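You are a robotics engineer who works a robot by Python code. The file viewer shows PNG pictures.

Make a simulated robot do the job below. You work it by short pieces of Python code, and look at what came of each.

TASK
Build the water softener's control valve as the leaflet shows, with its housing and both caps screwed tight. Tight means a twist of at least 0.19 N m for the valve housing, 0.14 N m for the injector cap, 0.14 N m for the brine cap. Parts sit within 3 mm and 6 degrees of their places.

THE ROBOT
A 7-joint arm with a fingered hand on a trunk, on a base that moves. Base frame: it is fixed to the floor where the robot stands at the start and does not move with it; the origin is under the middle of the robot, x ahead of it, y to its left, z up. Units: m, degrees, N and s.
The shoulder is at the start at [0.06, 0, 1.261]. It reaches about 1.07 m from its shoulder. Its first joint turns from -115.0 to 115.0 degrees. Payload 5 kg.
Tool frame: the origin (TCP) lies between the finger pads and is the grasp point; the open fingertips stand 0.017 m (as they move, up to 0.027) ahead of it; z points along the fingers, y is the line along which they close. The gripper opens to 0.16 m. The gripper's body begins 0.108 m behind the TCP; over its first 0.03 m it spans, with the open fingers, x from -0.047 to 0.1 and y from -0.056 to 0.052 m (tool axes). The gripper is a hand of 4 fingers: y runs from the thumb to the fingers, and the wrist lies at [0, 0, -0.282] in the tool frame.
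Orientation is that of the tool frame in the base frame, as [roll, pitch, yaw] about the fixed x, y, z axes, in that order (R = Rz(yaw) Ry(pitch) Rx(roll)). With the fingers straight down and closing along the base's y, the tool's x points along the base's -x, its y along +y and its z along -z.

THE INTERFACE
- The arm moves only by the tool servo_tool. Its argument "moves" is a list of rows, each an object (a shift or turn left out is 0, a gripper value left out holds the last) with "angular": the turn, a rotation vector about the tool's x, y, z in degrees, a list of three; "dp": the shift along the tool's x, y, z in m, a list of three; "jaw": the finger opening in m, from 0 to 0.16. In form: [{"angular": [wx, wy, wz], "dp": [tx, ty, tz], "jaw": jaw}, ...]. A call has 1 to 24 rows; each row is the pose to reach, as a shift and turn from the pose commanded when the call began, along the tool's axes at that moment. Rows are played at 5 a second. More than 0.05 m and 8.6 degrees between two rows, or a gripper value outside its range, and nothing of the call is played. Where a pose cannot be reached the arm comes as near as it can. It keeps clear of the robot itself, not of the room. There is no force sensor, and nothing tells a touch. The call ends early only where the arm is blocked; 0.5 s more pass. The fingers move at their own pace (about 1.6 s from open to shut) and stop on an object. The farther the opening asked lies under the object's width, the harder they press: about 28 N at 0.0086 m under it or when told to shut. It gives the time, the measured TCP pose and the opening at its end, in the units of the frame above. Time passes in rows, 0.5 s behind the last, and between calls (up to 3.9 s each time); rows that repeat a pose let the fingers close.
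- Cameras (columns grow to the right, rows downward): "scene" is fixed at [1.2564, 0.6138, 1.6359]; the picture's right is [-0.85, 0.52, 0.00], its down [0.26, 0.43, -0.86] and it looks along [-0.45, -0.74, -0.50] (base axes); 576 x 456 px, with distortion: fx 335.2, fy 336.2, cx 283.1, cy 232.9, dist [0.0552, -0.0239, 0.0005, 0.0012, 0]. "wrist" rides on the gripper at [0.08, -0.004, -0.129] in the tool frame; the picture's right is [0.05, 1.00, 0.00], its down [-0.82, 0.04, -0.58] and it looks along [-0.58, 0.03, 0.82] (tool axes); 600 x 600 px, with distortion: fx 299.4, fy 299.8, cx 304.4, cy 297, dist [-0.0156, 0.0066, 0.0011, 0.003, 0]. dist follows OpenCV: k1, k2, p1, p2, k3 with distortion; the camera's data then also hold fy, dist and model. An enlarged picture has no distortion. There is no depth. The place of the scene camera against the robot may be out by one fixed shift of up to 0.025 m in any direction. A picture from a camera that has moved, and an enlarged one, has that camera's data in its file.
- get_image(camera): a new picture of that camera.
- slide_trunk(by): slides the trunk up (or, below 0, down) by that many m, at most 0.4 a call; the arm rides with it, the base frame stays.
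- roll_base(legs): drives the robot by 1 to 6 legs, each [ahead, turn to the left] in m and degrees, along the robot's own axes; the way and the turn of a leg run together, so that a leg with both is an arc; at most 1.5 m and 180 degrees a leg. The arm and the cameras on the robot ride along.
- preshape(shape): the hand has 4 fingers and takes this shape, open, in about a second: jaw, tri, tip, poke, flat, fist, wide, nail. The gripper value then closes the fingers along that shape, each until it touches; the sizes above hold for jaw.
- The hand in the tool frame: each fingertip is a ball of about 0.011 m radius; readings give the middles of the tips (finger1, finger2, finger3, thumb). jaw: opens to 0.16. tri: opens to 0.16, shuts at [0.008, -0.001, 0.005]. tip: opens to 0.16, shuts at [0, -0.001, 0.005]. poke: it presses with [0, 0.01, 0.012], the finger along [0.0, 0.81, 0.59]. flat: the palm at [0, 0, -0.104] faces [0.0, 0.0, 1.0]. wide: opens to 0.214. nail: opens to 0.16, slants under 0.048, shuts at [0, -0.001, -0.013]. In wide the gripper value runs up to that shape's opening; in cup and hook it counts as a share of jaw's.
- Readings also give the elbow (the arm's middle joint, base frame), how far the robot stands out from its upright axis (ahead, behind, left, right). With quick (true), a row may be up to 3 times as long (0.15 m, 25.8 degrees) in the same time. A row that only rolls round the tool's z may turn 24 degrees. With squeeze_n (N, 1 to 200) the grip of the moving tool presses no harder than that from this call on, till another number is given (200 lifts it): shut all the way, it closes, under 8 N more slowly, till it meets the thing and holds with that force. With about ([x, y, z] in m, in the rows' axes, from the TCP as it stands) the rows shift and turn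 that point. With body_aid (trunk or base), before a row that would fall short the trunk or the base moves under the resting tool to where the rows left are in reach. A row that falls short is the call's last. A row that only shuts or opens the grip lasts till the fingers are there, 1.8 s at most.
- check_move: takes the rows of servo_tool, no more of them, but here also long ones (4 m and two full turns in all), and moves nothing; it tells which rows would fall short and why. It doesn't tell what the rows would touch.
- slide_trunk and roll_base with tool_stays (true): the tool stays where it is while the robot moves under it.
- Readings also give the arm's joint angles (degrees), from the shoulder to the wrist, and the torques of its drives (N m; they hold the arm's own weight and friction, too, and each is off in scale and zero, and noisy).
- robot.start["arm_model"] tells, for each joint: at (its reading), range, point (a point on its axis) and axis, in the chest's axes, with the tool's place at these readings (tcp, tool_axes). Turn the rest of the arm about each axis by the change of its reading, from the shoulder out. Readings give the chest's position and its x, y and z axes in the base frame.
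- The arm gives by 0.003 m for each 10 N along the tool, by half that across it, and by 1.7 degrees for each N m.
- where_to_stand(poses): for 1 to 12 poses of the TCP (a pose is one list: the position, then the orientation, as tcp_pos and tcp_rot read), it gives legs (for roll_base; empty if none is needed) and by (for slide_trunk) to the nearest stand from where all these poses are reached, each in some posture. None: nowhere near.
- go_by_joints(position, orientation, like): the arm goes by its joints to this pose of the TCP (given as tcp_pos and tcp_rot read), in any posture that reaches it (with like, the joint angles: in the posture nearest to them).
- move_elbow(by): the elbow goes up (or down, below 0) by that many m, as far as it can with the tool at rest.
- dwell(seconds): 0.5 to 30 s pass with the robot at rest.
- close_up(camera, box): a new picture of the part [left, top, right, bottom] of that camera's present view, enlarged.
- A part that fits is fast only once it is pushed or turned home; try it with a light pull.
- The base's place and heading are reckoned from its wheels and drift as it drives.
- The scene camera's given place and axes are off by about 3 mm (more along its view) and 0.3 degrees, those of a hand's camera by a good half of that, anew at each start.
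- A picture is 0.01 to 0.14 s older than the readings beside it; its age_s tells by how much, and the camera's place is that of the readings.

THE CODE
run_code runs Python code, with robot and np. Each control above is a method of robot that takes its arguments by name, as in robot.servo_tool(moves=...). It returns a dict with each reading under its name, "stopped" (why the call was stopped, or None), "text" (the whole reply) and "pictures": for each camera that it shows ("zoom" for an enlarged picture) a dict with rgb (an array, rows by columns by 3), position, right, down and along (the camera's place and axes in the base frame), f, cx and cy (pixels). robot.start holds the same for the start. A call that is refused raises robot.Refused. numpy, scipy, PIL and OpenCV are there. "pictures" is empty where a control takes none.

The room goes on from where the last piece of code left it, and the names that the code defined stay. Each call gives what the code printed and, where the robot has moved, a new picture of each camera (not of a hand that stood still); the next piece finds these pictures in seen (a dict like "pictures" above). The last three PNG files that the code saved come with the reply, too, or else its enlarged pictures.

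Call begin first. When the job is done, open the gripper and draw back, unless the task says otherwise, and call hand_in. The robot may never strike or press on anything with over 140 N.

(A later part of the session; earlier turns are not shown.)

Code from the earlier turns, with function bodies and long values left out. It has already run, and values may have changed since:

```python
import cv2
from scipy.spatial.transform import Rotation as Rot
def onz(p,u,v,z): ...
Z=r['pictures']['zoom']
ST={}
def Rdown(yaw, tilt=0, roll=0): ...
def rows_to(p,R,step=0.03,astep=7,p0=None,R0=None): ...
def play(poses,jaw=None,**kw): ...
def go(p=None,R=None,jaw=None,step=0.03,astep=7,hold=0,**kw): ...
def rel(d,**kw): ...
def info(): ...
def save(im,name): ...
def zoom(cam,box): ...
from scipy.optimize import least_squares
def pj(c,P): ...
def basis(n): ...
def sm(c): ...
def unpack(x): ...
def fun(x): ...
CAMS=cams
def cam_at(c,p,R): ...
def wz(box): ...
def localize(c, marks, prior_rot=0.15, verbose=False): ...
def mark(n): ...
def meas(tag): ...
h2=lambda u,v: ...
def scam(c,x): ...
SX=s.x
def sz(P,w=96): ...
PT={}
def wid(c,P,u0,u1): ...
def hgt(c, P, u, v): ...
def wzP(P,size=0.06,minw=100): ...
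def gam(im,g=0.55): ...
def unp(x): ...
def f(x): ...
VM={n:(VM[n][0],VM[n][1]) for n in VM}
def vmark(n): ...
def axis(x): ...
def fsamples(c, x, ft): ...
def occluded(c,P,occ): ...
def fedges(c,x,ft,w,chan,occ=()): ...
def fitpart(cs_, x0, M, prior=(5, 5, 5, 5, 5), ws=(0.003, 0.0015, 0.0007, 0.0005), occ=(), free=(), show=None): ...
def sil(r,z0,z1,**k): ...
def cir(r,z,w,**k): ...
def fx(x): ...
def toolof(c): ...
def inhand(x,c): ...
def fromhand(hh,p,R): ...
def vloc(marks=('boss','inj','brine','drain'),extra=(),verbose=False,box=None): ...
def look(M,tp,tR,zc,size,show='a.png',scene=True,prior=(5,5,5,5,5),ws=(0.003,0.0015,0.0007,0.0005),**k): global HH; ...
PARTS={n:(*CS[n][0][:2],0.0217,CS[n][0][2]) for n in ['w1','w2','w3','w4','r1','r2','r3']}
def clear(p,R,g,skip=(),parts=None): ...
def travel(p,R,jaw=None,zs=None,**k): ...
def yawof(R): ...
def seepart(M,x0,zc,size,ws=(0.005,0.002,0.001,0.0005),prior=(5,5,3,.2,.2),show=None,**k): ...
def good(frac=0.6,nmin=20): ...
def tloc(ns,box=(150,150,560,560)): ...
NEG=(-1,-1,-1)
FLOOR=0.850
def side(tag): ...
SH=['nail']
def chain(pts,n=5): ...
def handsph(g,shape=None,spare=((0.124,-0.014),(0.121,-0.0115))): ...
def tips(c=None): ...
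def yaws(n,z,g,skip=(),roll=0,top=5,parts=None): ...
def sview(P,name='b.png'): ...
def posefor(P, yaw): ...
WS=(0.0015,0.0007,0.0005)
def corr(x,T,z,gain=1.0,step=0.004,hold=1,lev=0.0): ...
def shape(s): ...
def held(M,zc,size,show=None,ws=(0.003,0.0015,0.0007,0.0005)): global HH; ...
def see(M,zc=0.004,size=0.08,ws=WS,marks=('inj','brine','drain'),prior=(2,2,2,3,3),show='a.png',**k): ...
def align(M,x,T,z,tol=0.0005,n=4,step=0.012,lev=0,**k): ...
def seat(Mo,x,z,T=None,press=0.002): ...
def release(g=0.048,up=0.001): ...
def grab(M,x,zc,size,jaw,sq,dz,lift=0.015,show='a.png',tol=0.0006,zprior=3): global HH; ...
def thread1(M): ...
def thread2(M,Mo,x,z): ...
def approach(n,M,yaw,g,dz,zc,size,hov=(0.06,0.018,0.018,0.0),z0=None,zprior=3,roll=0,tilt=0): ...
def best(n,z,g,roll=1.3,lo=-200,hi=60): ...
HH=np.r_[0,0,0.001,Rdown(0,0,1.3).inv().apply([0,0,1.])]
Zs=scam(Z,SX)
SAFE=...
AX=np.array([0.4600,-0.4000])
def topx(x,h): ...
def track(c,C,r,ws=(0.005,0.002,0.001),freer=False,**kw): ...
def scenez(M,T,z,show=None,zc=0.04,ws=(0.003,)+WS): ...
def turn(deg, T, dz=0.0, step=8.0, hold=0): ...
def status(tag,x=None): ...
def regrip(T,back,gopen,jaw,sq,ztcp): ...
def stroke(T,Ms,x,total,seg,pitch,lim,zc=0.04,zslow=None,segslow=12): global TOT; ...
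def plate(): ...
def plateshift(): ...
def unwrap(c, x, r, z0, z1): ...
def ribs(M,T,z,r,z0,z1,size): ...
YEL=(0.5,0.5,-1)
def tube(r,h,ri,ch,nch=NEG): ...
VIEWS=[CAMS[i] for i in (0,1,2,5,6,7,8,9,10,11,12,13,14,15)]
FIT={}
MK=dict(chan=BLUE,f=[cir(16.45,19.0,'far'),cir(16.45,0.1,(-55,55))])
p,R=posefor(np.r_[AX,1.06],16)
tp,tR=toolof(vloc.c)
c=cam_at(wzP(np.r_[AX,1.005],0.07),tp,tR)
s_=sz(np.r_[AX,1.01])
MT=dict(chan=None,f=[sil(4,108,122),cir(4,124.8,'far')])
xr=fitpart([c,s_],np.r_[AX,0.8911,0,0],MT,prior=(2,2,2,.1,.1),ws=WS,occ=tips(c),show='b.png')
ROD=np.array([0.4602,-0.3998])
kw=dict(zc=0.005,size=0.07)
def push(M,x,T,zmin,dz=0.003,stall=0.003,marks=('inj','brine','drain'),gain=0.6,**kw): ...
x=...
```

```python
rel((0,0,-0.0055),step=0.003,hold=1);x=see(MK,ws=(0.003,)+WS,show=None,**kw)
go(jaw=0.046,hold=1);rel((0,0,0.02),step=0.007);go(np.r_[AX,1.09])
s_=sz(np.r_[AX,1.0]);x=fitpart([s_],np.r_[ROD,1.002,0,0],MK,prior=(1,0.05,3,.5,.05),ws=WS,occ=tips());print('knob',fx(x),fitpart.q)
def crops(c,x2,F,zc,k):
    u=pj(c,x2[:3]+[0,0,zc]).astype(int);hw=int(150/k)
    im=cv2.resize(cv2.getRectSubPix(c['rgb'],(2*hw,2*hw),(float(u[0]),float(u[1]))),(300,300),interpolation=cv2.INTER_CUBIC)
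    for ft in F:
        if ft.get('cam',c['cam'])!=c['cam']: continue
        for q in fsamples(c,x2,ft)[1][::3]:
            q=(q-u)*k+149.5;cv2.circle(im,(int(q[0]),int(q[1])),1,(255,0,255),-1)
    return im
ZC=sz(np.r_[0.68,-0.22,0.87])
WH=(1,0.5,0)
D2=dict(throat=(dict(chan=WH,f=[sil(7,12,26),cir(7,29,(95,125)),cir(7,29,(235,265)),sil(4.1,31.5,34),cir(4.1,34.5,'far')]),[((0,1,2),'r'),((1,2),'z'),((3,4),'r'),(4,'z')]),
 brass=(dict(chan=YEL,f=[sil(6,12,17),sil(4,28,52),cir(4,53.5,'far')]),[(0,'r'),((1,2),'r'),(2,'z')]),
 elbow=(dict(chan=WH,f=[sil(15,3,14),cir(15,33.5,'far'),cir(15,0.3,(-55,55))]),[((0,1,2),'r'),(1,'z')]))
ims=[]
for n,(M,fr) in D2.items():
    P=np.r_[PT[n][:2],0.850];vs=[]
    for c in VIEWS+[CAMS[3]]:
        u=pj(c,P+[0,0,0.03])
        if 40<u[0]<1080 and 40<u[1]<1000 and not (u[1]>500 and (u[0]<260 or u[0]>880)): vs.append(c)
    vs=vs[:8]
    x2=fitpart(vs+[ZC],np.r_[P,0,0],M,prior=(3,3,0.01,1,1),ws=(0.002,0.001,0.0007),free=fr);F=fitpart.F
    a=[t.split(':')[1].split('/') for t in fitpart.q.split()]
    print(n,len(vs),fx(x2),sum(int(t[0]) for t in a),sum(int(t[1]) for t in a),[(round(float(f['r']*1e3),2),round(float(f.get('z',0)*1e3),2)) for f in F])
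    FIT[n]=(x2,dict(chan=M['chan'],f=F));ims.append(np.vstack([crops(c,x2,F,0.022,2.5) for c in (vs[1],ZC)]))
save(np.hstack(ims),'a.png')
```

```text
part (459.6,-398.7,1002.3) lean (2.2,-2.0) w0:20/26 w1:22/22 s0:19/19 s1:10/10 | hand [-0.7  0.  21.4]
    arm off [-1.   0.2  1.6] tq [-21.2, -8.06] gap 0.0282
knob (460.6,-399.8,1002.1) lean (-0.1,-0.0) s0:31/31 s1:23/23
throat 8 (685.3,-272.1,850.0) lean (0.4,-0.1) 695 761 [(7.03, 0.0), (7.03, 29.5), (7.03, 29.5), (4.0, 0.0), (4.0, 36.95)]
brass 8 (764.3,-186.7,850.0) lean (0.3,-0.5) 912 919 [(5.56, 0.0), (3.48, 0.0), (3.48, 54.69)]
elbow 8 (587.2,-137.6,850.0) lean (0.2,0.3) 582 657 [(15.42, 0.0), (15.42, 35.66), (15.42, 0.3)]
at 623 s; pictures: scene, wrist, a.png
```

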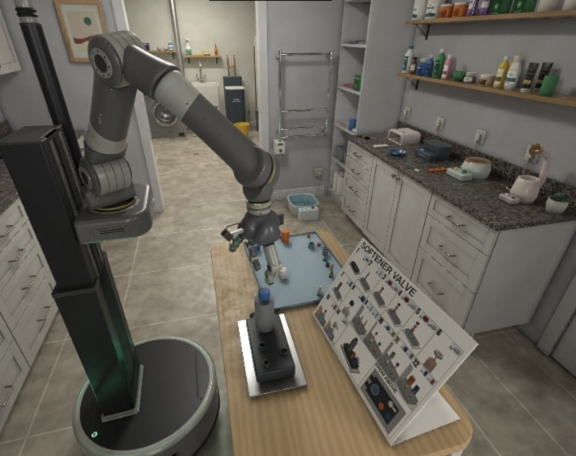

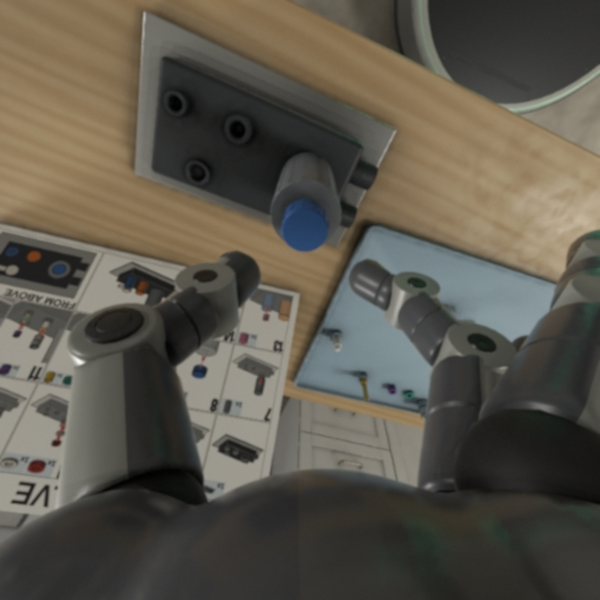

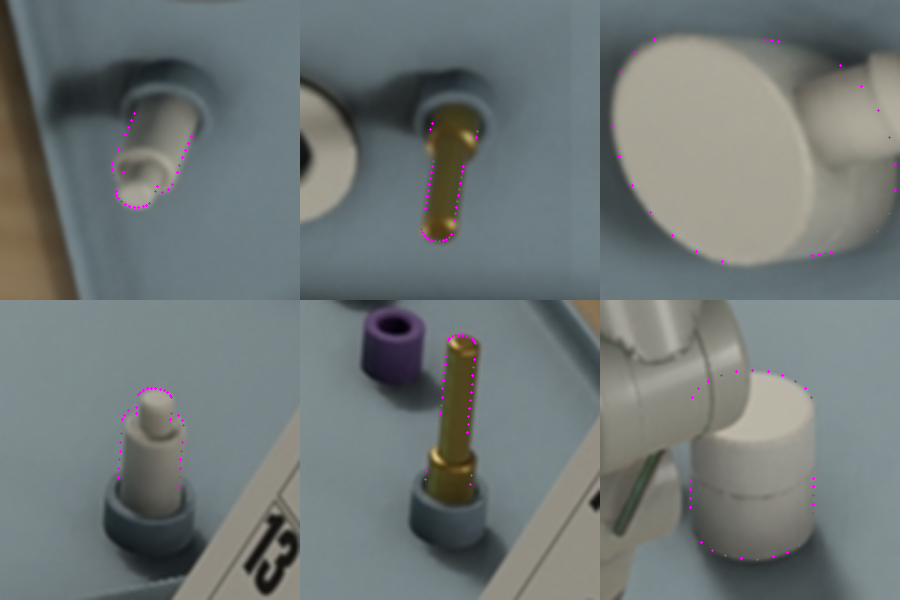

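```python
for n in ('throat','brass','elbow'): PARTS[n]=(*FIT[n][0][:2],PARTS[n][2],PARTS[n][3])
INJ=VM['inj'][0].copy();INJ[2]=0.9035;BRI=VM['brine'][0].copy();BRI[2]=0.9036;DRA=VM['drain'][0].copy();DRA[2]=0.8992
VP=dict(house=(*AX,0.028,0.9945),knob=(*AX,0.017,1.0225),inj=(*INJ[:2],0.0125,0.9035),brine=(*BRI[:2],0.0105,0.9036),drain=(*DRA[:2],0.012,0.8992))
def vclear(p,R,g,skip=(),curl=True):
    S=handsph(g,spare=((0.124,-0.014),(0.112,-0.004),(0.096,0.004)) if curl else ((0.124,-0.014),));W=p+R.apply(S[:,:3]);b=(1,'')
    for n,(x_,y_,r_,zt) in VP.items():
        if n in skip: continue
        d=np.hypot(np.maximum(np.hypot(W[:,0]-x_,W[:,1]-y_)-r_,0),np.maximum(W[:,2]-zt,0))-S[:,3];b=min(b,(float(d.min()),n))
    dx=np.maximum(np.abs(W[:,0]-0.459)-0.054,0);dy=np.maximum(np.abs(W[:,1]+0.458)-0.10,0)
    d=np.sqrt(dx**2+dy**2+np.maximum(W[:,2]-0.8912,0)**2)-S[:,3];d=d[np.abs(S[:,1])>0.04];b=min(b,(float(d.min()),'body'))
    d=np.hypot(np.maximum(W[:,1]+0.345,0),np.maximum(((0.63-W[:,0])*0.85+(W[:,2]-0.85)*0.52),0))-S[:,3];b=min(b,(float(d.min()),'leaflet'))
    return b
def vyaws(T,z,g,skip):
    print(skip,z,' '.join(f"{y}:{vclear(np.r_[T[:2],z],Rdown(y),g,skip)[0]*1e3:.0f}" for y in range(20,-321,-10)))
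SH[0]='tip';vyaws(INJ,0.921,0.026,('inj',));vyaws(BRI,0.93,0.02,('brine',));vyaws(DRA,0.912,0.026,('drain',))
SH[0]='nail';vyaws(INJ,0.919,0.024,('inj',));vyaws(BRI,0.913,0.028,('brine',));SH[0]='tip'
HOLE=lambda r: dict(chan=NEG,f=[cir(r*1e3,0,'all')])
STAT={n:(np.r_[VM[n][0],0,0],HOLE(VM[n][1])) for n in ('inj','brine','drain')}
def locate(c,stat,ws=(0.002,0.001,0.0005),x0=None,occ=(),prior=(1.0,0.12)):
    p0,R0=toolof(c);y=np.zeros(6) if x0 is None else np.array(x0,float);y0=y.copy();sm(c)
    mkc=lambda y: cam_at(c,p0+y[:3]*1e-3,Rot.from_rotvec(y[3:],degrees=True)*R0)
    for w in ws:
        cc=mkc(y);ob=[]
        for n,(x,M) in stat.items():
            for ft in M['f']:
                if ft.get('cam','wrist')!='wrist': continue
                idx,pts=fedges(cc,x,ft,w,M.get('chan'),occ)
                if len(idx): ob.append((n,x,ft,idx,pts))
        def res(y):
            cc=mkc(y);R=[]
            for n,x,ft,idx,pts in ob:
                P,q,N=fsamples(cc,x,ft);R.append(((pts-q[idx])*N[idx]).sum(1))
            return R
        s0=max(0.4,w*c['f']/0.18*0.25)
        def f(y):
            e=np.concatenate(res(y));return np.concatenate([np.sign(e)*np.sqrt(np.log1p((e/s0)**2))*0.6,(y[:3]-y0[:3])/prior[0],y[3:]/prior[1]])
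        y=least_squares(f,y,max_nfev=25).x
    q={}
    for o,r in zip(ob,res(y)): a=q.setdefault(o[0],[0,0]);a[0]+=int((np.abs(r)<0.7).sum());a[1]+=len(r)
    locate.q=q;return mkc(y),y
def vloc(marks=None,**k):
    st={n:STAT[n] for n in (STAT if marks is None else marks) if n in STAT}
    c=cam_at(dict(f=299.4,cx=304.4,cy=297.),ST['cp'],ST['cR'])
    u=np.array([pj(c,s[0][:3]) for s in st.values()]);u=np.clip(u,0,600);lo=u.min(0)-40;hi=u.max(0)+40;w=min(590,max(150,max(hi-lo)));m=(lo+hi)/2
    l,t=np.clip(m-w/2,0,600-w);c=wz([l,t,l+w,t+w])
    S=handsph(ST['r']['finger_gap'],spare=(ST['r']['fingertips'][0][1:],));occ=[(ST['cp']+ST['cR'].apply(s[:3]),s[3]+0.001) for s in S[:-2]]
    occ+=[(np.r_[AX,z],0.028) for z in np.arange(0.9,1.0,0.012)]
    c,y=locate(c,st,x0=np.r_[(ST['p']-ST['cp'])*1e3*0.85,0,0,0],occ=occ);vloc.c=c;vloc.x=y
    return toolof(c)
def see(M,zc=0.004,size=0.08,ws=WS,marks=None,prior=(2,2,2,3,3),show='a.png',**k):
    tp,tR=vloc(marks);x=look(M,tp,tR,zc,size,prior=prior,ws=ws,show=show,**k);print('    arm',vloc.x[:3].round(1),'read',((ST['p']-ST['cp'])*1e3).round(1),locate.q,'tq',ST['r']['joint torques'][1:4:2],'gap',ST['r']['finger_gap']);return x
vloc();print(vloc.x.round(2),locate.q,(ST['p']-ST['cp'])*1e3)
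save(np.zeros((8,8,3),np.uint8),'a.png')
```

```text
('inj',) 0.921 20:-14 10:-14 0:-14 -10:-14 -20:-15 -30:-14 -40:-14 -50:-14 -60:-14 -70:-7 -80:3 -90:9 -100:6 -110:6 -120:6 -130:8 -140:15 -150:14 -160:6 -170:-3 -180:-11 -190:-17 -200:-17 -210:-16 -220:-9 -230:0 -240:10 -250:19 -260:25 -270:22 -280:19 -290:16 -300:15 -310:10 -320:-0
('brine',) 0.93 20:3 10:-13 0:-13 -10:-10 -20:-13 -30:-13 -40:-4 -50:15 -60:23 -70:23 -80:24 -90:26 -100:26 -110:26 -120:27 -130:29 -140:26 -150:22 -160:19 -170:17 -180:16 -190:16 -200:18 -210:20 -220:24 -230:22 -240:21 -250:21 -260:22 -270:24 -280:28 -290:31 -300:34 -310:31 -320:25
('drain',) 0.912 20:-14 10:-14 0:-14 -10:-14 -20:-8 -30:5 -40:10 -50:12 -60:6 -70:-1 -80:-3 -90:0 -100:9 -110:11 -120:10 -130:10 -140:12 -150:15 -160:13 -170:13 -180:16 -190:18 -200:18 -210:14 -220:7 -230:8 -240:8 -250:8 -260:7 -270:10 -280:7 -290:5 -300:5 -310:-5 -320:-14
('inj',) 0.919 20:-14 10:-14 0:-14 -10:-15 -20:-15 -30:-15 -40:-14 -50:-14 -60:-14 -70:-7 -80:3 -90:7 -100:4 -110:4 -120:4 -130:6 -140:13 -150:12 -160:6 -170:-3 -180:-12 -190:-17 -200:-17 -210:-17 -220:-9 -230:-0 -240:9 -250:19 -260:28 -270:29 -280:26 -290:24 -300:21 -310:10 -320:-0
('brine',) 0.913 20:3 10:-13 0:-13 -10:-10 -20:-13 -30:-13 -40:-4 -50:6 -60:6 -70:6 -80:8 -90:12 -100:14 -110:14 -120:13 -130:15 -140:23 -150:19 -160:15 -170:13 -180:13 -190:13 -200:14 -210:17 -220:21 -230:19 -240:18 -250:18 -260:19 -270:21 -280:25 -290:25 -300:25 -310:21 -320:10
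[-0.57  1.08  2.7   0.   -0.03  0.09] {'inj': [72, 72], 'brine': [72, 72], 'drain': [72, 72]} [-0.85981606 -0.01551406  2.2       ]
at 623 s; pictures: a.png
```

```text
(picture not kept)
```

```python
MTp=dict(chan=WH,f=[sil(7,13,27),cir(7,29.2,(90,130)),cir(7,29.2,(230,270)),cir(4,37,(135,225))])
x=approach('throat',MTp,-90,0.028,0.0315,0.025,0.055,hov=(0.05,0.018,0.018,0.0),zprior=1.5)
```

```text
clear (0.02154307579059581, 'rim')
throat 0.05 (688.0,-274.0,851.4) lean (-0.0,-0.1) w0:34/34 w1:9/9 w2:9/9 w3:19/19 off [ 2.7 -1.9  1.4] read z 0.3 [-30.83, -9.86]
throat 0.018 (686.5,-271.6,852.7) lean (-0.0,-0.1) w0:33/34 w1:5/9 w2:8/9 w3:19/19 off [0.3 1.  2.2] read z -0.3 [-31.6, -9.89]
throat 0.018 (686.6,-270.8,854.0) lean (0.0,-0.3) w0:33/34 w1:7/9 w2:8/9 w3:19/19 off [0.2 0.8 1.6] read z -0.2 [-30.5, -9.77]
throat 0.0 (687.4,-271.1,852.2) lean (0.0,-0.4) w0:33/34 w1:6/9 w2:9/9 w3:19/19 off [ 1.2  0.1 -0.6] read z 0.0 [-30.87, -10.12]
at 630 s; pictures: scene, wrist, a.png
```

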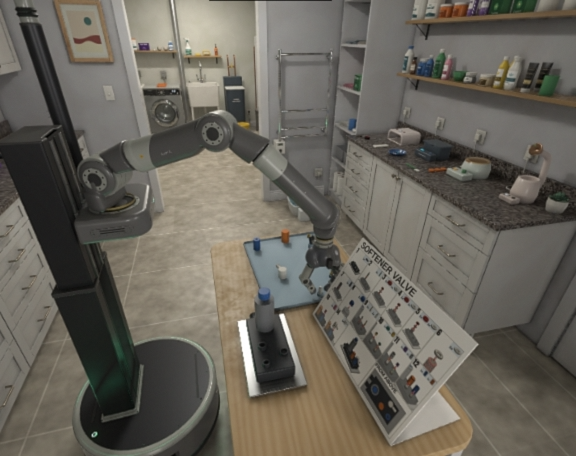

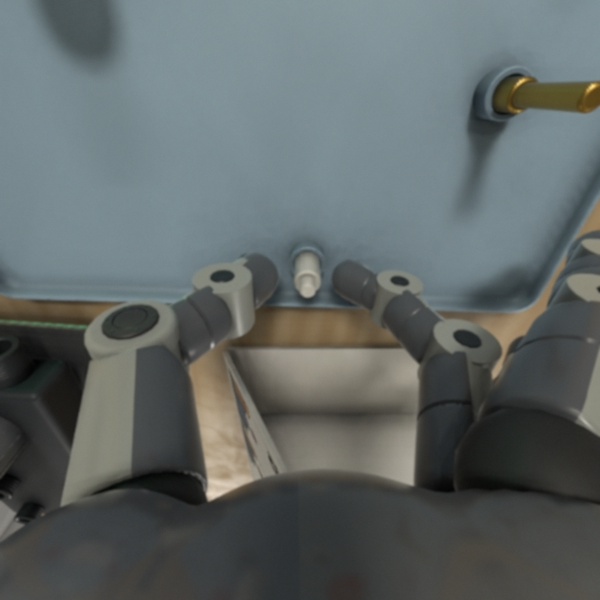

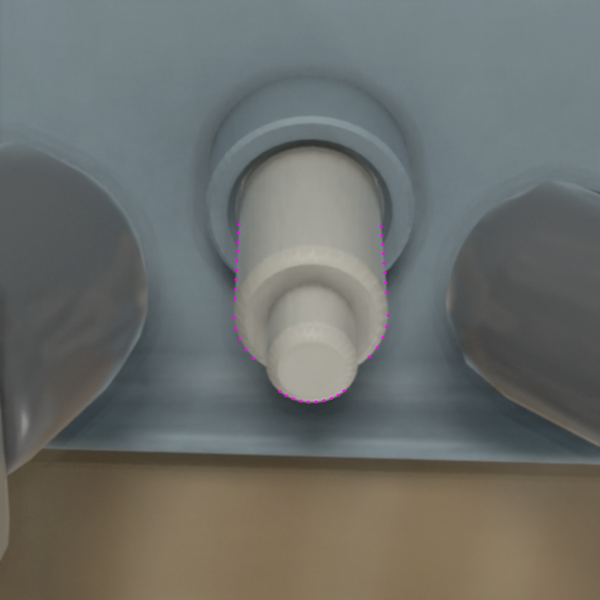

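```python
def seefloor(M,x0,zc,size,z0=None,ws=(0.003,)+WS,show='a.png'):
    z0=FLOOR if z0 is None else z0
    x0=np.r_[x0[:2],z0-0.8*(ST['p'][2]-ST['cp'][2]-0.0006),0,0]
    return seepart(M,x0,zc,size,ws=ws,prior=(5,5,0.02,.05,.05),show=show)
def approach2(n,M,yaw,g,dz,zc,size,hov=(0.05,0.018,0.018,0.0),roll=0):
    K=np.r_[PARTS[n][:2],FLOOR];x=np.r_[K,0,0];R=Rdown(yaw,0,roll)
    print('clear',clear(K+[0,0,dz],R,g,(n,'spout') if n=='elbow' else (n,)))
    for i,hh in enumerate(hov):
        T=K+(x[:3]-K)*[0,0.3,0.9,0.7][min(i,3)]+[0,0,dz+hh]
        if i==0: travel(T,R,jaw=g)
        else: go(T,step=0.009 if hh>0.005 else 0.006)
        x=seefloor(M,K-(ST['p']-ST['cp'])*0.8,zc,size)
        print(n,hh,fx(x),fitpart.q,'off',((x[:3]+[0,0,dz+hh]-ST['cp'])*1e3).round(1),ST['r']['joint torques'][1:4:2])
        if not good(0.5) or np.linalg.norm(x[:2]-K[:2])>0.006: raise RuntimeError('part not found')
    return x
def grab2(M,x,zc,size,jaw,sq,dz,lift=0.02,tol=0.0005,Mh=None,gpre=None):
    global HH
    for i in range(5):
        T=x[:3]+[0,0,dz]
        if i and np.linalg.norm((T-ST['cp'])[:2])<tol: break
        if i: T[2]=ST['cp'][2]
        go(T,jaw=gpre if i==1 else None);x=seefloor(M,x,zc,size,show=None);print('centre off',((x[:3]+[0,0,dz]-ST['cp'])*1e3).round(1),ST['r']['joint torques'][1:4:2])
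    r=go(jaw=jaw,hold=2,squeeze_n=sq);print('gap',r['finger_gap'],r['fingertips'])
    x=seefloor(M,x,zc,size,show=None);print('closed',fx(x),fitpart.q);HH=inhand(x,seepart.c)
    rel((0,0,lift),step=0.005,hold=1)
    x=seepart(Mh or M,fromhand(HH,ST['cp'],ST['cR']),zc,size,prior=(2,2,0.1,3,3),ws=(0.002,)+WS,show='a.png');HH=inhand(x,seepart.c)
    print('lifted',fx(x),fitpart.q,'hand',(HH[:3]*1e3).round(1),'gap',ST['r']['finger_gap']);return x
x=seefloor(MTp,x,0.025,0.055);print(fx(x))
MTh=dict(chan=WH,f=[sil(7,2,27),cir(7,29.2,(90,130)),cir(7,29.2,(230,270)),cir(4,37,(135,225)),cir(7,1,(-60,60))])
x=grab2(MTp,x,0.02,0.055,0.006,8,0.0312,Mh=MTh)
```

```text
(687.5,-272.5,850.5) lean (-0.0,-0.0)
centre off [ 0.  -0.5  0.2] [-31.43, -9.99]
gap 0.0117 [[0.0299, 0.1031, 0.0007], [-0.0005, 0.0144, 0.006], [-0.0299, 0.1088, -0.0018], [-0.0005, -0.0184, 0.0039]]
closed (687.3,-273.9,850.5) lean (0.0,-0.0) w2:0/2 w3:19/19
lifted (687.0,-273.0,870.6) lean (0.6,-1.4) w0:11/18 w2:2/2 w3:19/19 w4:25/25 hand [-0.5 -0.5 31.1] gap 0.0116
at 634 s; pictures: scene, wrist, a.png
```

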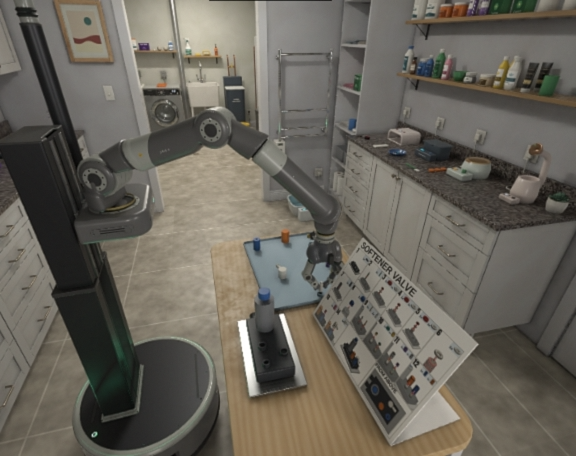

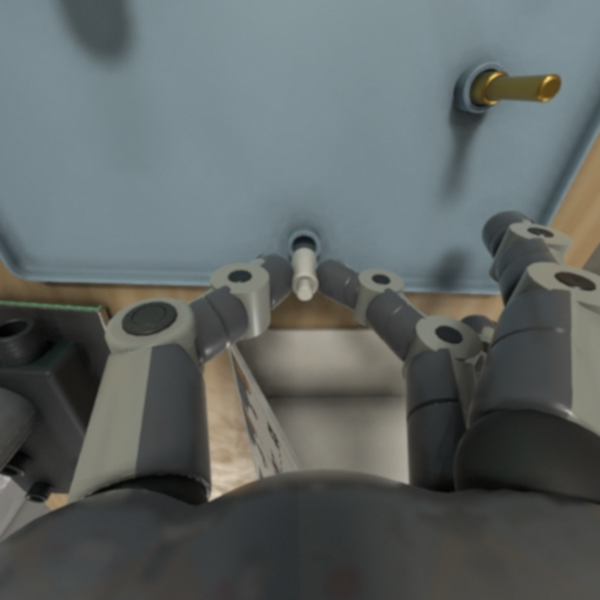

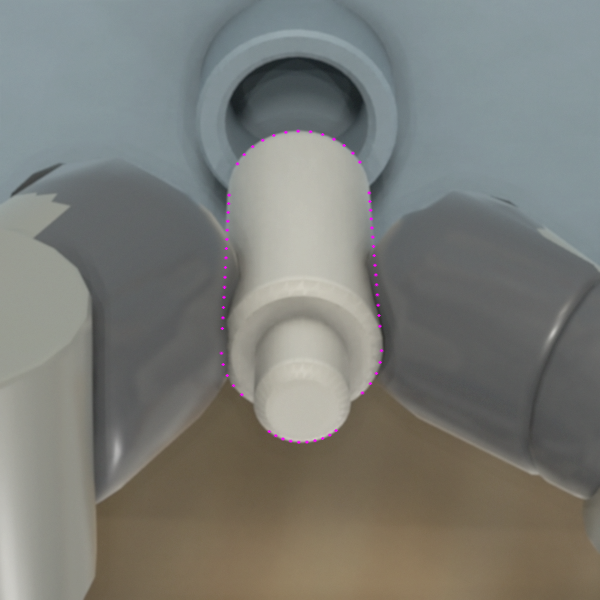

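```python
def tips(c=None):
    p,R=(ST['cp'],ST['cR']) if c is None else toolof(c)
    S=handsph(min(ST['r']['finger_gap'],0.2),spare=(ST['r']['fingertips'][0][1:],))
    return [(p+R.apply(s[:3]),s[3]-0.0005) for s in S[:-2]]
PARTS['throat']=(*PARTS['throat'][:2],0.010,0.860)
rel((0,0,0.03),step=0.01)
p,R=posefor(np.r_[INJ[:2],0.915],-143);print(vclear(p-[0,0,0.027],R,0.028,('inj',)));travel(p,R);info()
kw=dict(zc=0.012,size=0.06)
x=see(MTh,ws=(0.002,)+WS,**kw);print(((x[:3]-INJ)*1e3).round(1))
```

```text
(0.012887646422983113, 'body')
t 639.0 p [ 0.43590968 -0.47973047  0.9465    ] err mm [ 0.6 -2.7  0.4] rot err [-0.07  0.01 -0.09] gap 0.0115 q [38.4, 49.4, -18.0, 89.7, 4.5, 50.2, -23.6]
part (434.4,-479.2,915.8) lean (2.3,-2.1) w0:18/23 w2:5/6 w3:19/19 w4:25/25 s0:31/31 s1:9/9 s2:0/9 s3:19/19 s4:13/25 | hand [ 0.1 -1.4 29.7]
    arm [ 0.3 -2.6 -0.6] read [ 0.6 -2.7  0.4] {'inj': [43, 45], 'drain': [72, 72]} tq [-27.41, -8.76] gap 0.0115
[ 0.3 -1.5 12.3]
at 639 s; pictures: scene, wrist, a.png
```

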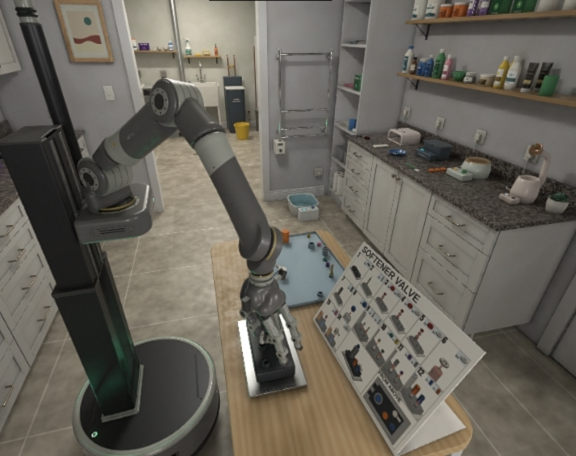

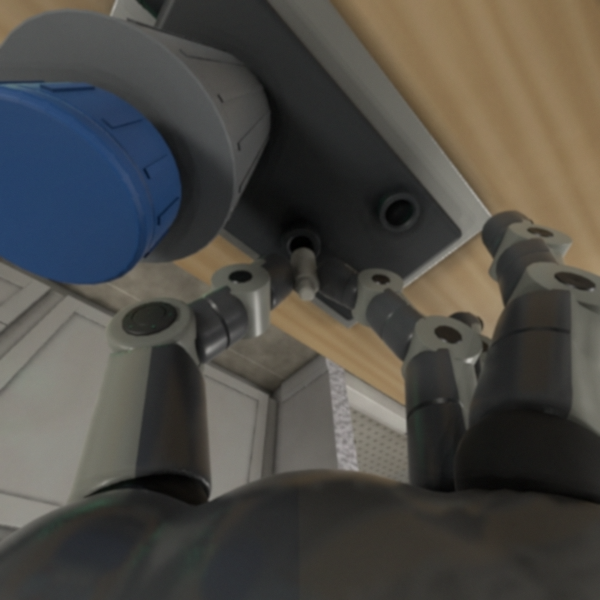

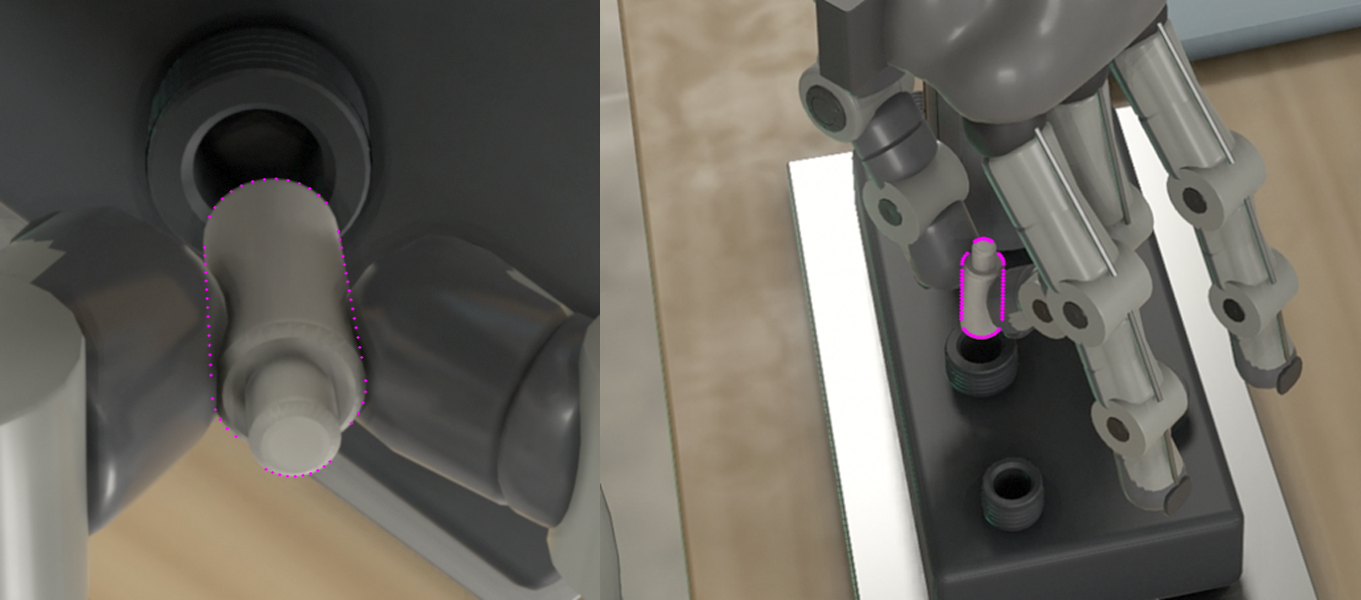

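```python
Zn=scam(zoom('scene',[305,230,495,450]),SX);Zm=scam(zoom('scene',[330,370,440,456]),SX)
save(np.hstack([Z['rgb'],Zn['rgb']]),'a.png');save(Zm,'b.png')
for c_ in [(108,180),(269,442),(411,388)]: print(onz(Zs,*c_,0.849).round(3))
```

```text
[ 0.626 -0.361  0.849]
[ 0.658 -0.776  0.849]
[ 0.845 -0.767  0.849]
at 639 s; pictures: a.png, b.png
```

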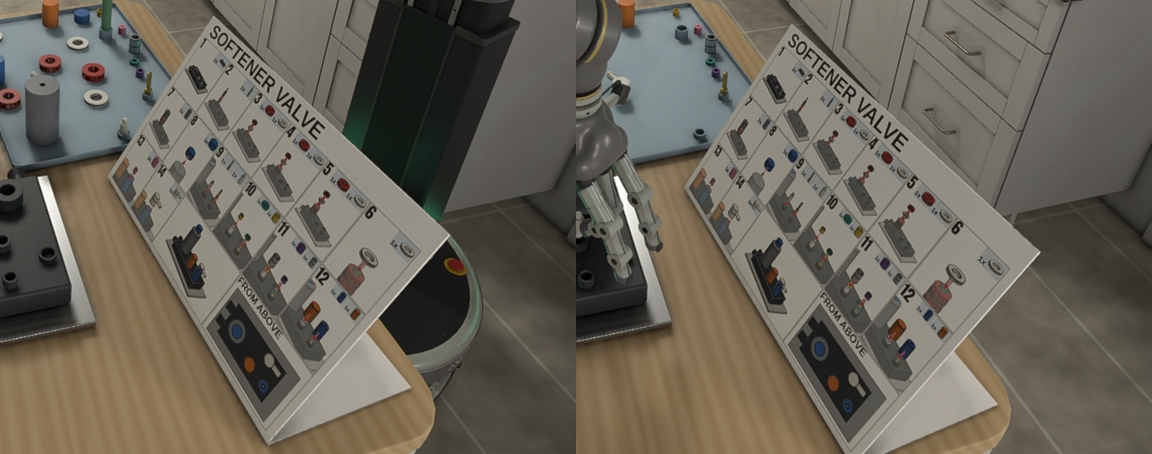

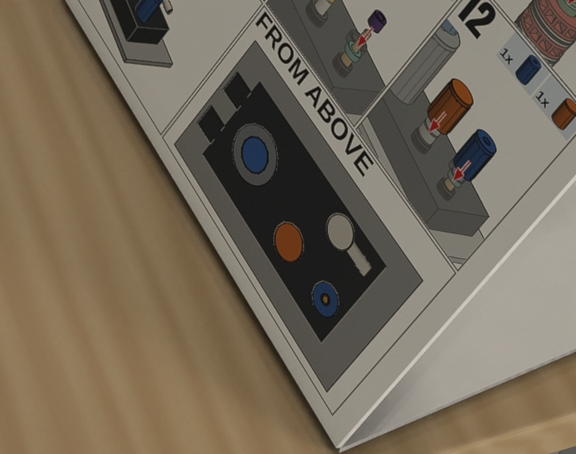

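```python
for cam_,c_,o_ in [(Zn,(109,190),(108,180)),(Zm,(340,451),(269,442)),(Zn,(421,405),(411,388))]: print(((onz(cam_,*c_,0.849)-onz(Zs,*o_,0.849))*1e3).round(0))
def leafclear(p,R,g=0.05):
    S=handsph(g,spare=((0.124,-0.014),(0.096,0.004)));W=p+R.apply(S[:,:3])
    d=np.hypot(np.maximum(W[:,1]+0.345,0),np.maximum(((0.62-W[:,0])*0.85+(W[:,2]-0.85)*0.52),0))-S[:,3]
    return d.min()
def travel(p,R,jaw=None,zs=None,**k):
    # up, turn over the tray's near half, across, down; every pose is checked against the leaflet
    zs=max(SAFE,p[2]) if zs is None else zs;p=np.array(p,float)
    poses=[];p0,R0=ST['cp'],ST['cR']
    if p0[2]<zs-0.002:
        q=np.r_[p0[:2],zs];poses+=rows_to(q,R0,p0=p0,R0=R0);p0=q
    y0=yawof(R0);y1=yawof(R);way=[]
    av,bv=p0[1]<-0.33,p[1]<-0.33
    if av!=bv:
        way=[(np.r_[0.52,-0.17,zs],None),(np.r_[0.47,-0.33,zs],None)]
        if av: way=way[::-1]
    way.append((np.r_[p[:2],zs],R))
    Ls=np.cumsum([np.linalg.norm(w[0]-v) for v,w in zip([p0]+[w[0] for w in way],way)])+1e-9;yp=y0
    for (w,Rw),l in zip(way,Ls):
        yy=y0+(y1-y0)*l/Ls[-1];Rw=Rdown(yy) if Rw is None else Rw
        if abs(yy-yp)>150:
            m=(p0+w)/2;Rm=Rdown((yy+yp)/2);poses+=rows_to(m,Rm,p0=p0,R0=R0,step=0.04,astep=8);p0,R0=m,Rm
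        poses+=rows_to(w,Rw,p0=p0,R0=R0,step=0.04,astep=8);p0,R0,yp=w,Rw,yy
    poses+=rows_to(p,R,p0=p0,R0=R0,step=0.025)
    m=min(leafclear(*q) for q in poses)
    if m<0.012: raise RuntimeError(f'path too near the leaflet: {m}')
    return play(poses+[poses[-1]],jaw,**k)
def yawof(R):
    v=R.apply([-1,0,0]);y=np.degrees(np.arctan2(v[1],v[0]))
    # choose the turn count that fits joint 7
    est=-(ST['r']['joint angles'][6]+120) if R is ST['cR'] else -120
    if R is ST['cR']: return y+360*round((est-y)/360)
    return y-360 if y>62 else y
print(yawof(ST['cR']))
MTh=dict(chan=WH,f=[sil(7,2,27,cam='scene'),sil(7,2,12,cam='wrist'),cir(7,29.2,(90,130),cam='scene'),cir(4,37,(135,225)),cir(7,1,(-60,60))])
x=align(MTh,x,INJ,INJ[2]+0.002,tol=0.0005,lev=0.8,**kw)
```

```text
[ -6. -20.   0.]
[ -5. -24.   0.]
[ -3. -19.   0.]
-143.00699984414797
part (434.1,-475.4,904.7) lean (-0.4,-0.9) w1:13/20 w3:19/19 w4:20/25 s0:14/30 s2:7/9 s3:19/19 s4:22/23 | hand [-0.8 -1.2 31.8]
    arm [0.8 0.4 0.7] read [ 0.7 -0.8  0.3] {'inj': [8, 20], 'drain': [39, 72]} tq [-27.16, -8.53] gap 0.0116
part (434.2,-477.0,904.7) lean (0.2,-0.6) w1:14/19 w3:19/19 w4:25/25 s0:30/30 s2:9/9 s3:19/19 s4:7/25 | hand [-0.1 -1.3 30.2]
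    arm [ 0.4 -0.  -1.7] read [ 0.4  0.3 -0.2] {'inj': [15, 23], 'drain': [72, 72]} tq [-26.9, -8.85] gap 0.0116
part (433.9,-478.1,905.5) lean (0.3,-0.5) w1:14/20 w3:19/19 w4:25/25 s0:30/30 s2:9/9 s3:19/19 s4:10/25 | hand [-0.  -1.3 30. ]
    arm [ 0.1 -0.7 -1.9] read [ 0.5 -0.9  0.2] {'inj': [32, 36], 'drain': [72, 72]} tq [-26.84, -8.93] gap 0.0116
part (433.6,-478.9,906.2) lean (0.3,-0.5) w1:14/20 w3:19/19 w4:25/25 s0:30/30 s2:9/9 s3:19/19 s4:8/25 | hand [-0.  -1.4 30. ]
    arm [-0.4 -1.9 -1.3] read [ 0.4 -1.2  0.2] {'inj': [33, 38], 'drain': [72, 72]} tq [-26.83, -8.62] gap 0.0116
at 641 s; pictures: scene, wrist, a.png
```

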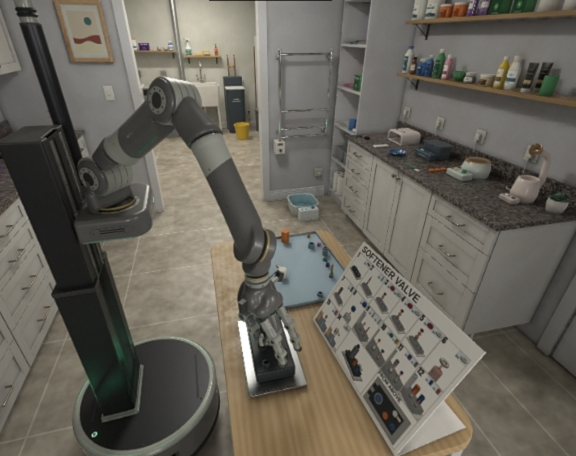

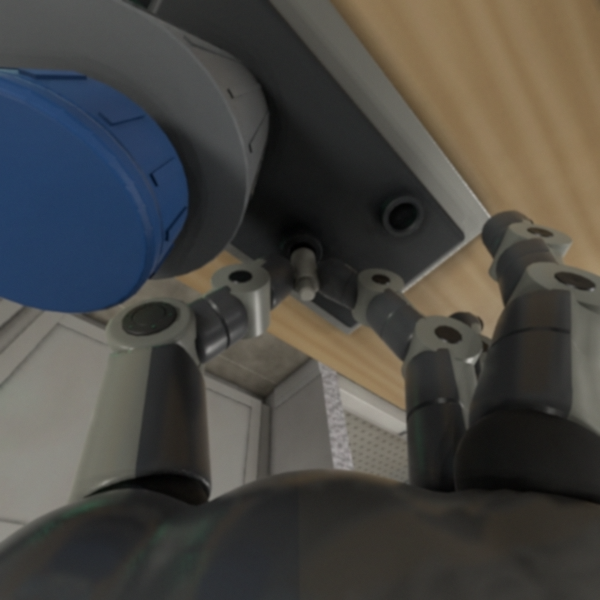

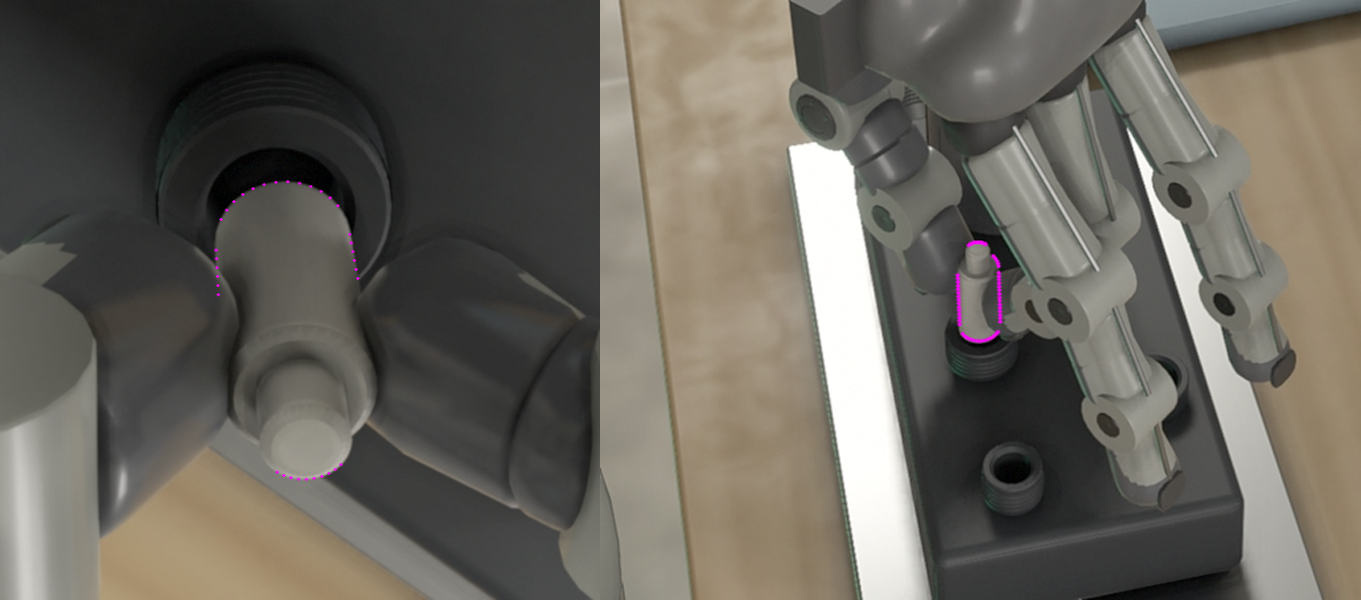

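```python
corr(x,INJ,INJ[2]+0.001,gain=0.8,hold=0);x=see(MTh,show=None,**kw)
MTi=dict(chan=WH,f=[sil(7,16,27,cam='scene'),cir(7,29.2,(90,130),cam='scene'),cir(4,37,(135,225))])
x=push(MTi,x,INJ,0.885,dz=0.003,marks=('drain',),prior=(1,1,2,2,2),ws=(0.002,)+WS,**kw)
```

```text
part (434.2,-477.3,904.0) lean (0.3,-0.4) w1:14/20 w3:19/19 w4:25/25 s0:30/30 s2:9/9 s3:19/19 s4:15/25 | hand [-0.  -1.3 30. ]
    arm [-0.3 -1.3 -1.9] read [ 0.3 -1.9 -1.1] {'inj': [15, 20], 'drain': [72, 72]} tq [-26.68, -8.45] gap 0.0116
part (433.8,-477.1,901.4) lean (2.4,0.1) w2:19/19 s0:14/15 s1:9/9 s2:19/19 | hand [-0.5 -2.  28.9]
    arm [ 0.  -1.2 -2.5] read [-0.1 -0.9 -2.1] {'drain': [72, 72]} tq [-27.01, -8.63] gap 0.0116
part (433.7,-478.2,898.3) lean (1.6,-0.3) w2:19/19 s0:14/14 s1:9/9 s2:19/19 | hand [-0.4 -1.7 29.4]
    arm [-0.5 -1.7 -2.1] read [-0.3 -1.3  0.1] {'drain': [72, 72]} tq [-27.33, -8.49] gap 0.0116
part (433.8,-477.2,895.9) lean (2.3,0.2) w2:19/19 s0:14/14 s1:9/9 s2:19/19 | hand [-0.6 -1.9 29.2]
    arm [-0.4 -1.1 -1.8] read [ 0.  -1.4 -0.2] {'drain': [72, 72]} tq [-26.46, -8.83] gap 0.0116
part (433.6,-477.4,893.3) lean (2.8,0.3) w2:19/19 s0:13/14 s1:9/9 s2:19/19 | hand [-0.7 -2.  28.9]
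    arm [-0.7 -1.  -1.6] read [-0.5 -1.3 -0.1] {'drain': [72, 72]} tq [-27.67, -8.7] gap 0.0116
part (433.8,-477.6,892.1) lean (2.2,0.2) w2:19/19 s0:14/15 s1:9/9 s2:19/19 | hand [-0.6 -1.8 28.9]
    arm [-1.  -1.   0.2] read [-0.9 -1.5  2.4] {'drain': [72, 72]} tq [-25.71, -7.69] gap 0.012
asked z 889.0
at 644 s; pictures: scene, wrist, a.png
```

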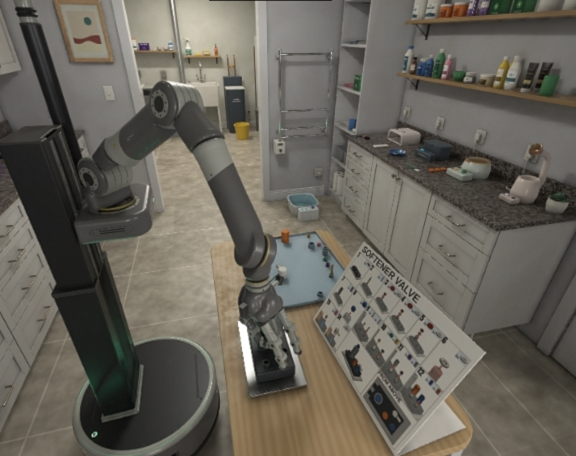

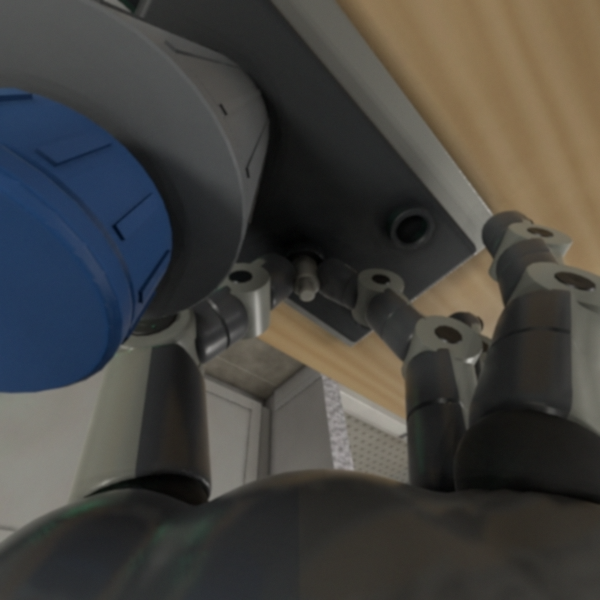

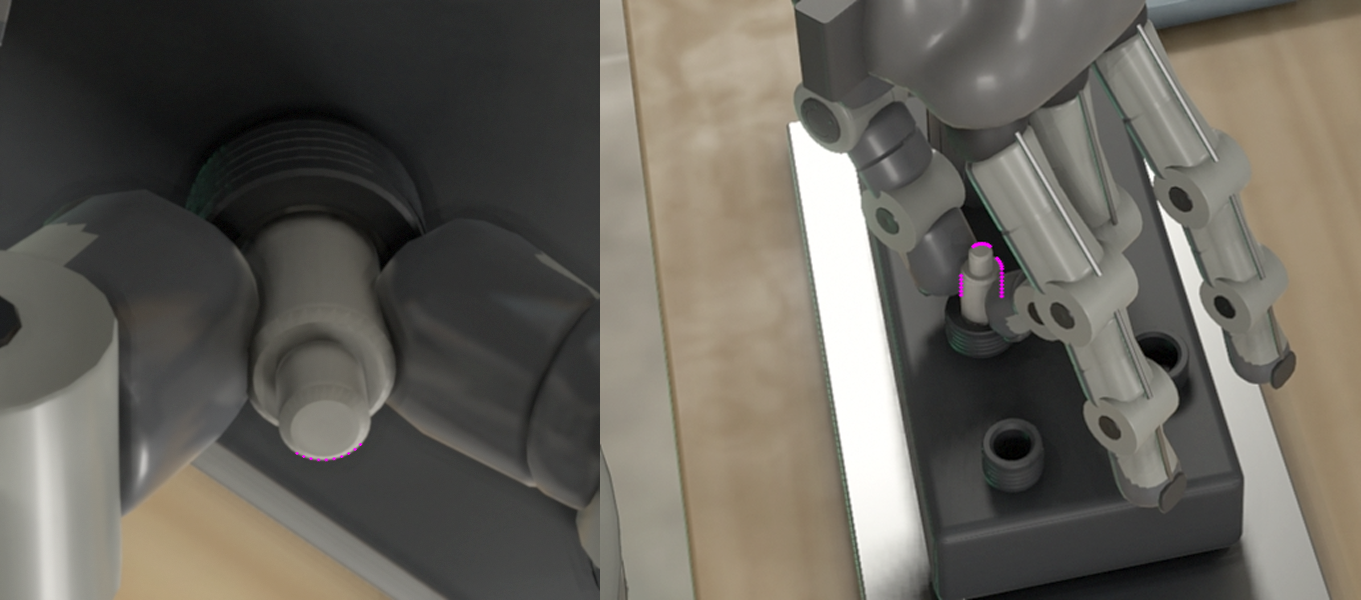

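```python
rel((0,0,-0.002),hold=1);x=see(MTi,marks=('drain',),prior=(1,1,2,2,2),show=None,**kw)
rel((0,0,0.003));go(jaw=0.026,hold=1);rel((0,0,0.025),step=0.008)
tp,tR=vloc(('drain','brine'));c=cam_at(wzP(INJ+[0,0,0.015],0.05),tp,tR);s_=sz(INJ+[0,0,0.015])
MTs=dict(chan=WH,f=[sil(7,15,27),cir(7,29.2,(90,130)),cir(7,29.2,(230,270)),cir(4,37,(135,225))])
xT=fitpart([c,s_],np.r_[INJ[:2],0.8915,0,0],MTs,occ=tips(c),prior=(.3,.3,2,2,2),ws=(0.0015,)+WS[1:],show='b.png');print('throat',fx(xT),fitpart.q)
VP['throat']=(*INJ[:2],0.007,0.9305);del STAT['inj']
MBr=dict(chan=(1,0.6,-1),f=[sil(4,30,52),cir(4,54.7,(120,240))])
x=approach2('brass',MBr,-56,0.022,0.052,0.04,0.07,hov=(0.05,0.018,0.0))
```

```text
part (433.8,-478.1,891.9) lean (1.8,0.3) w2:19/19 s0:14/16 s1:9/9 s2:19/19 | hand [-0.7 -1.6 28.3]
    arm [-1.1 -1.4  1.4] read [-0.4 -1.9  3.5] {'drain': [72, 72]} tq [-24.0, -7.41] gap 0.0122
throat (434.3,-477.4,892.1) lean (0.3,-0.8) w0:13/30 w1:9/9 w2:7/9 w3:19/19 s0:30/30 s1:9/9 s2:9/9 s3:19/19
clear (0.04480912557197564, 'purple')
brass 0.05 (765.6,-188.0,850.4) lean (-0.0,-0.0) w0:18/53 w1:25/25 off [ 1.3 -1.2  0.4] [-32.56, -10.67]
brass 0.018 (765.1,-186.4,850.1) lean (-0.0,0.0) w0:26/43 w1:15/25 off [ 0.4  0.7 -0. ] [-32.96, -10.48]
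brass 0.0 (766.3,-187.1,850.3) lean (0.0,0.0) w0:30/54 w1:18/25 off [ 1.3 -0.6  0.2] [-32.44, -10.68]
at 657 s; pictures: scene, wrist, b.png, a.png
```

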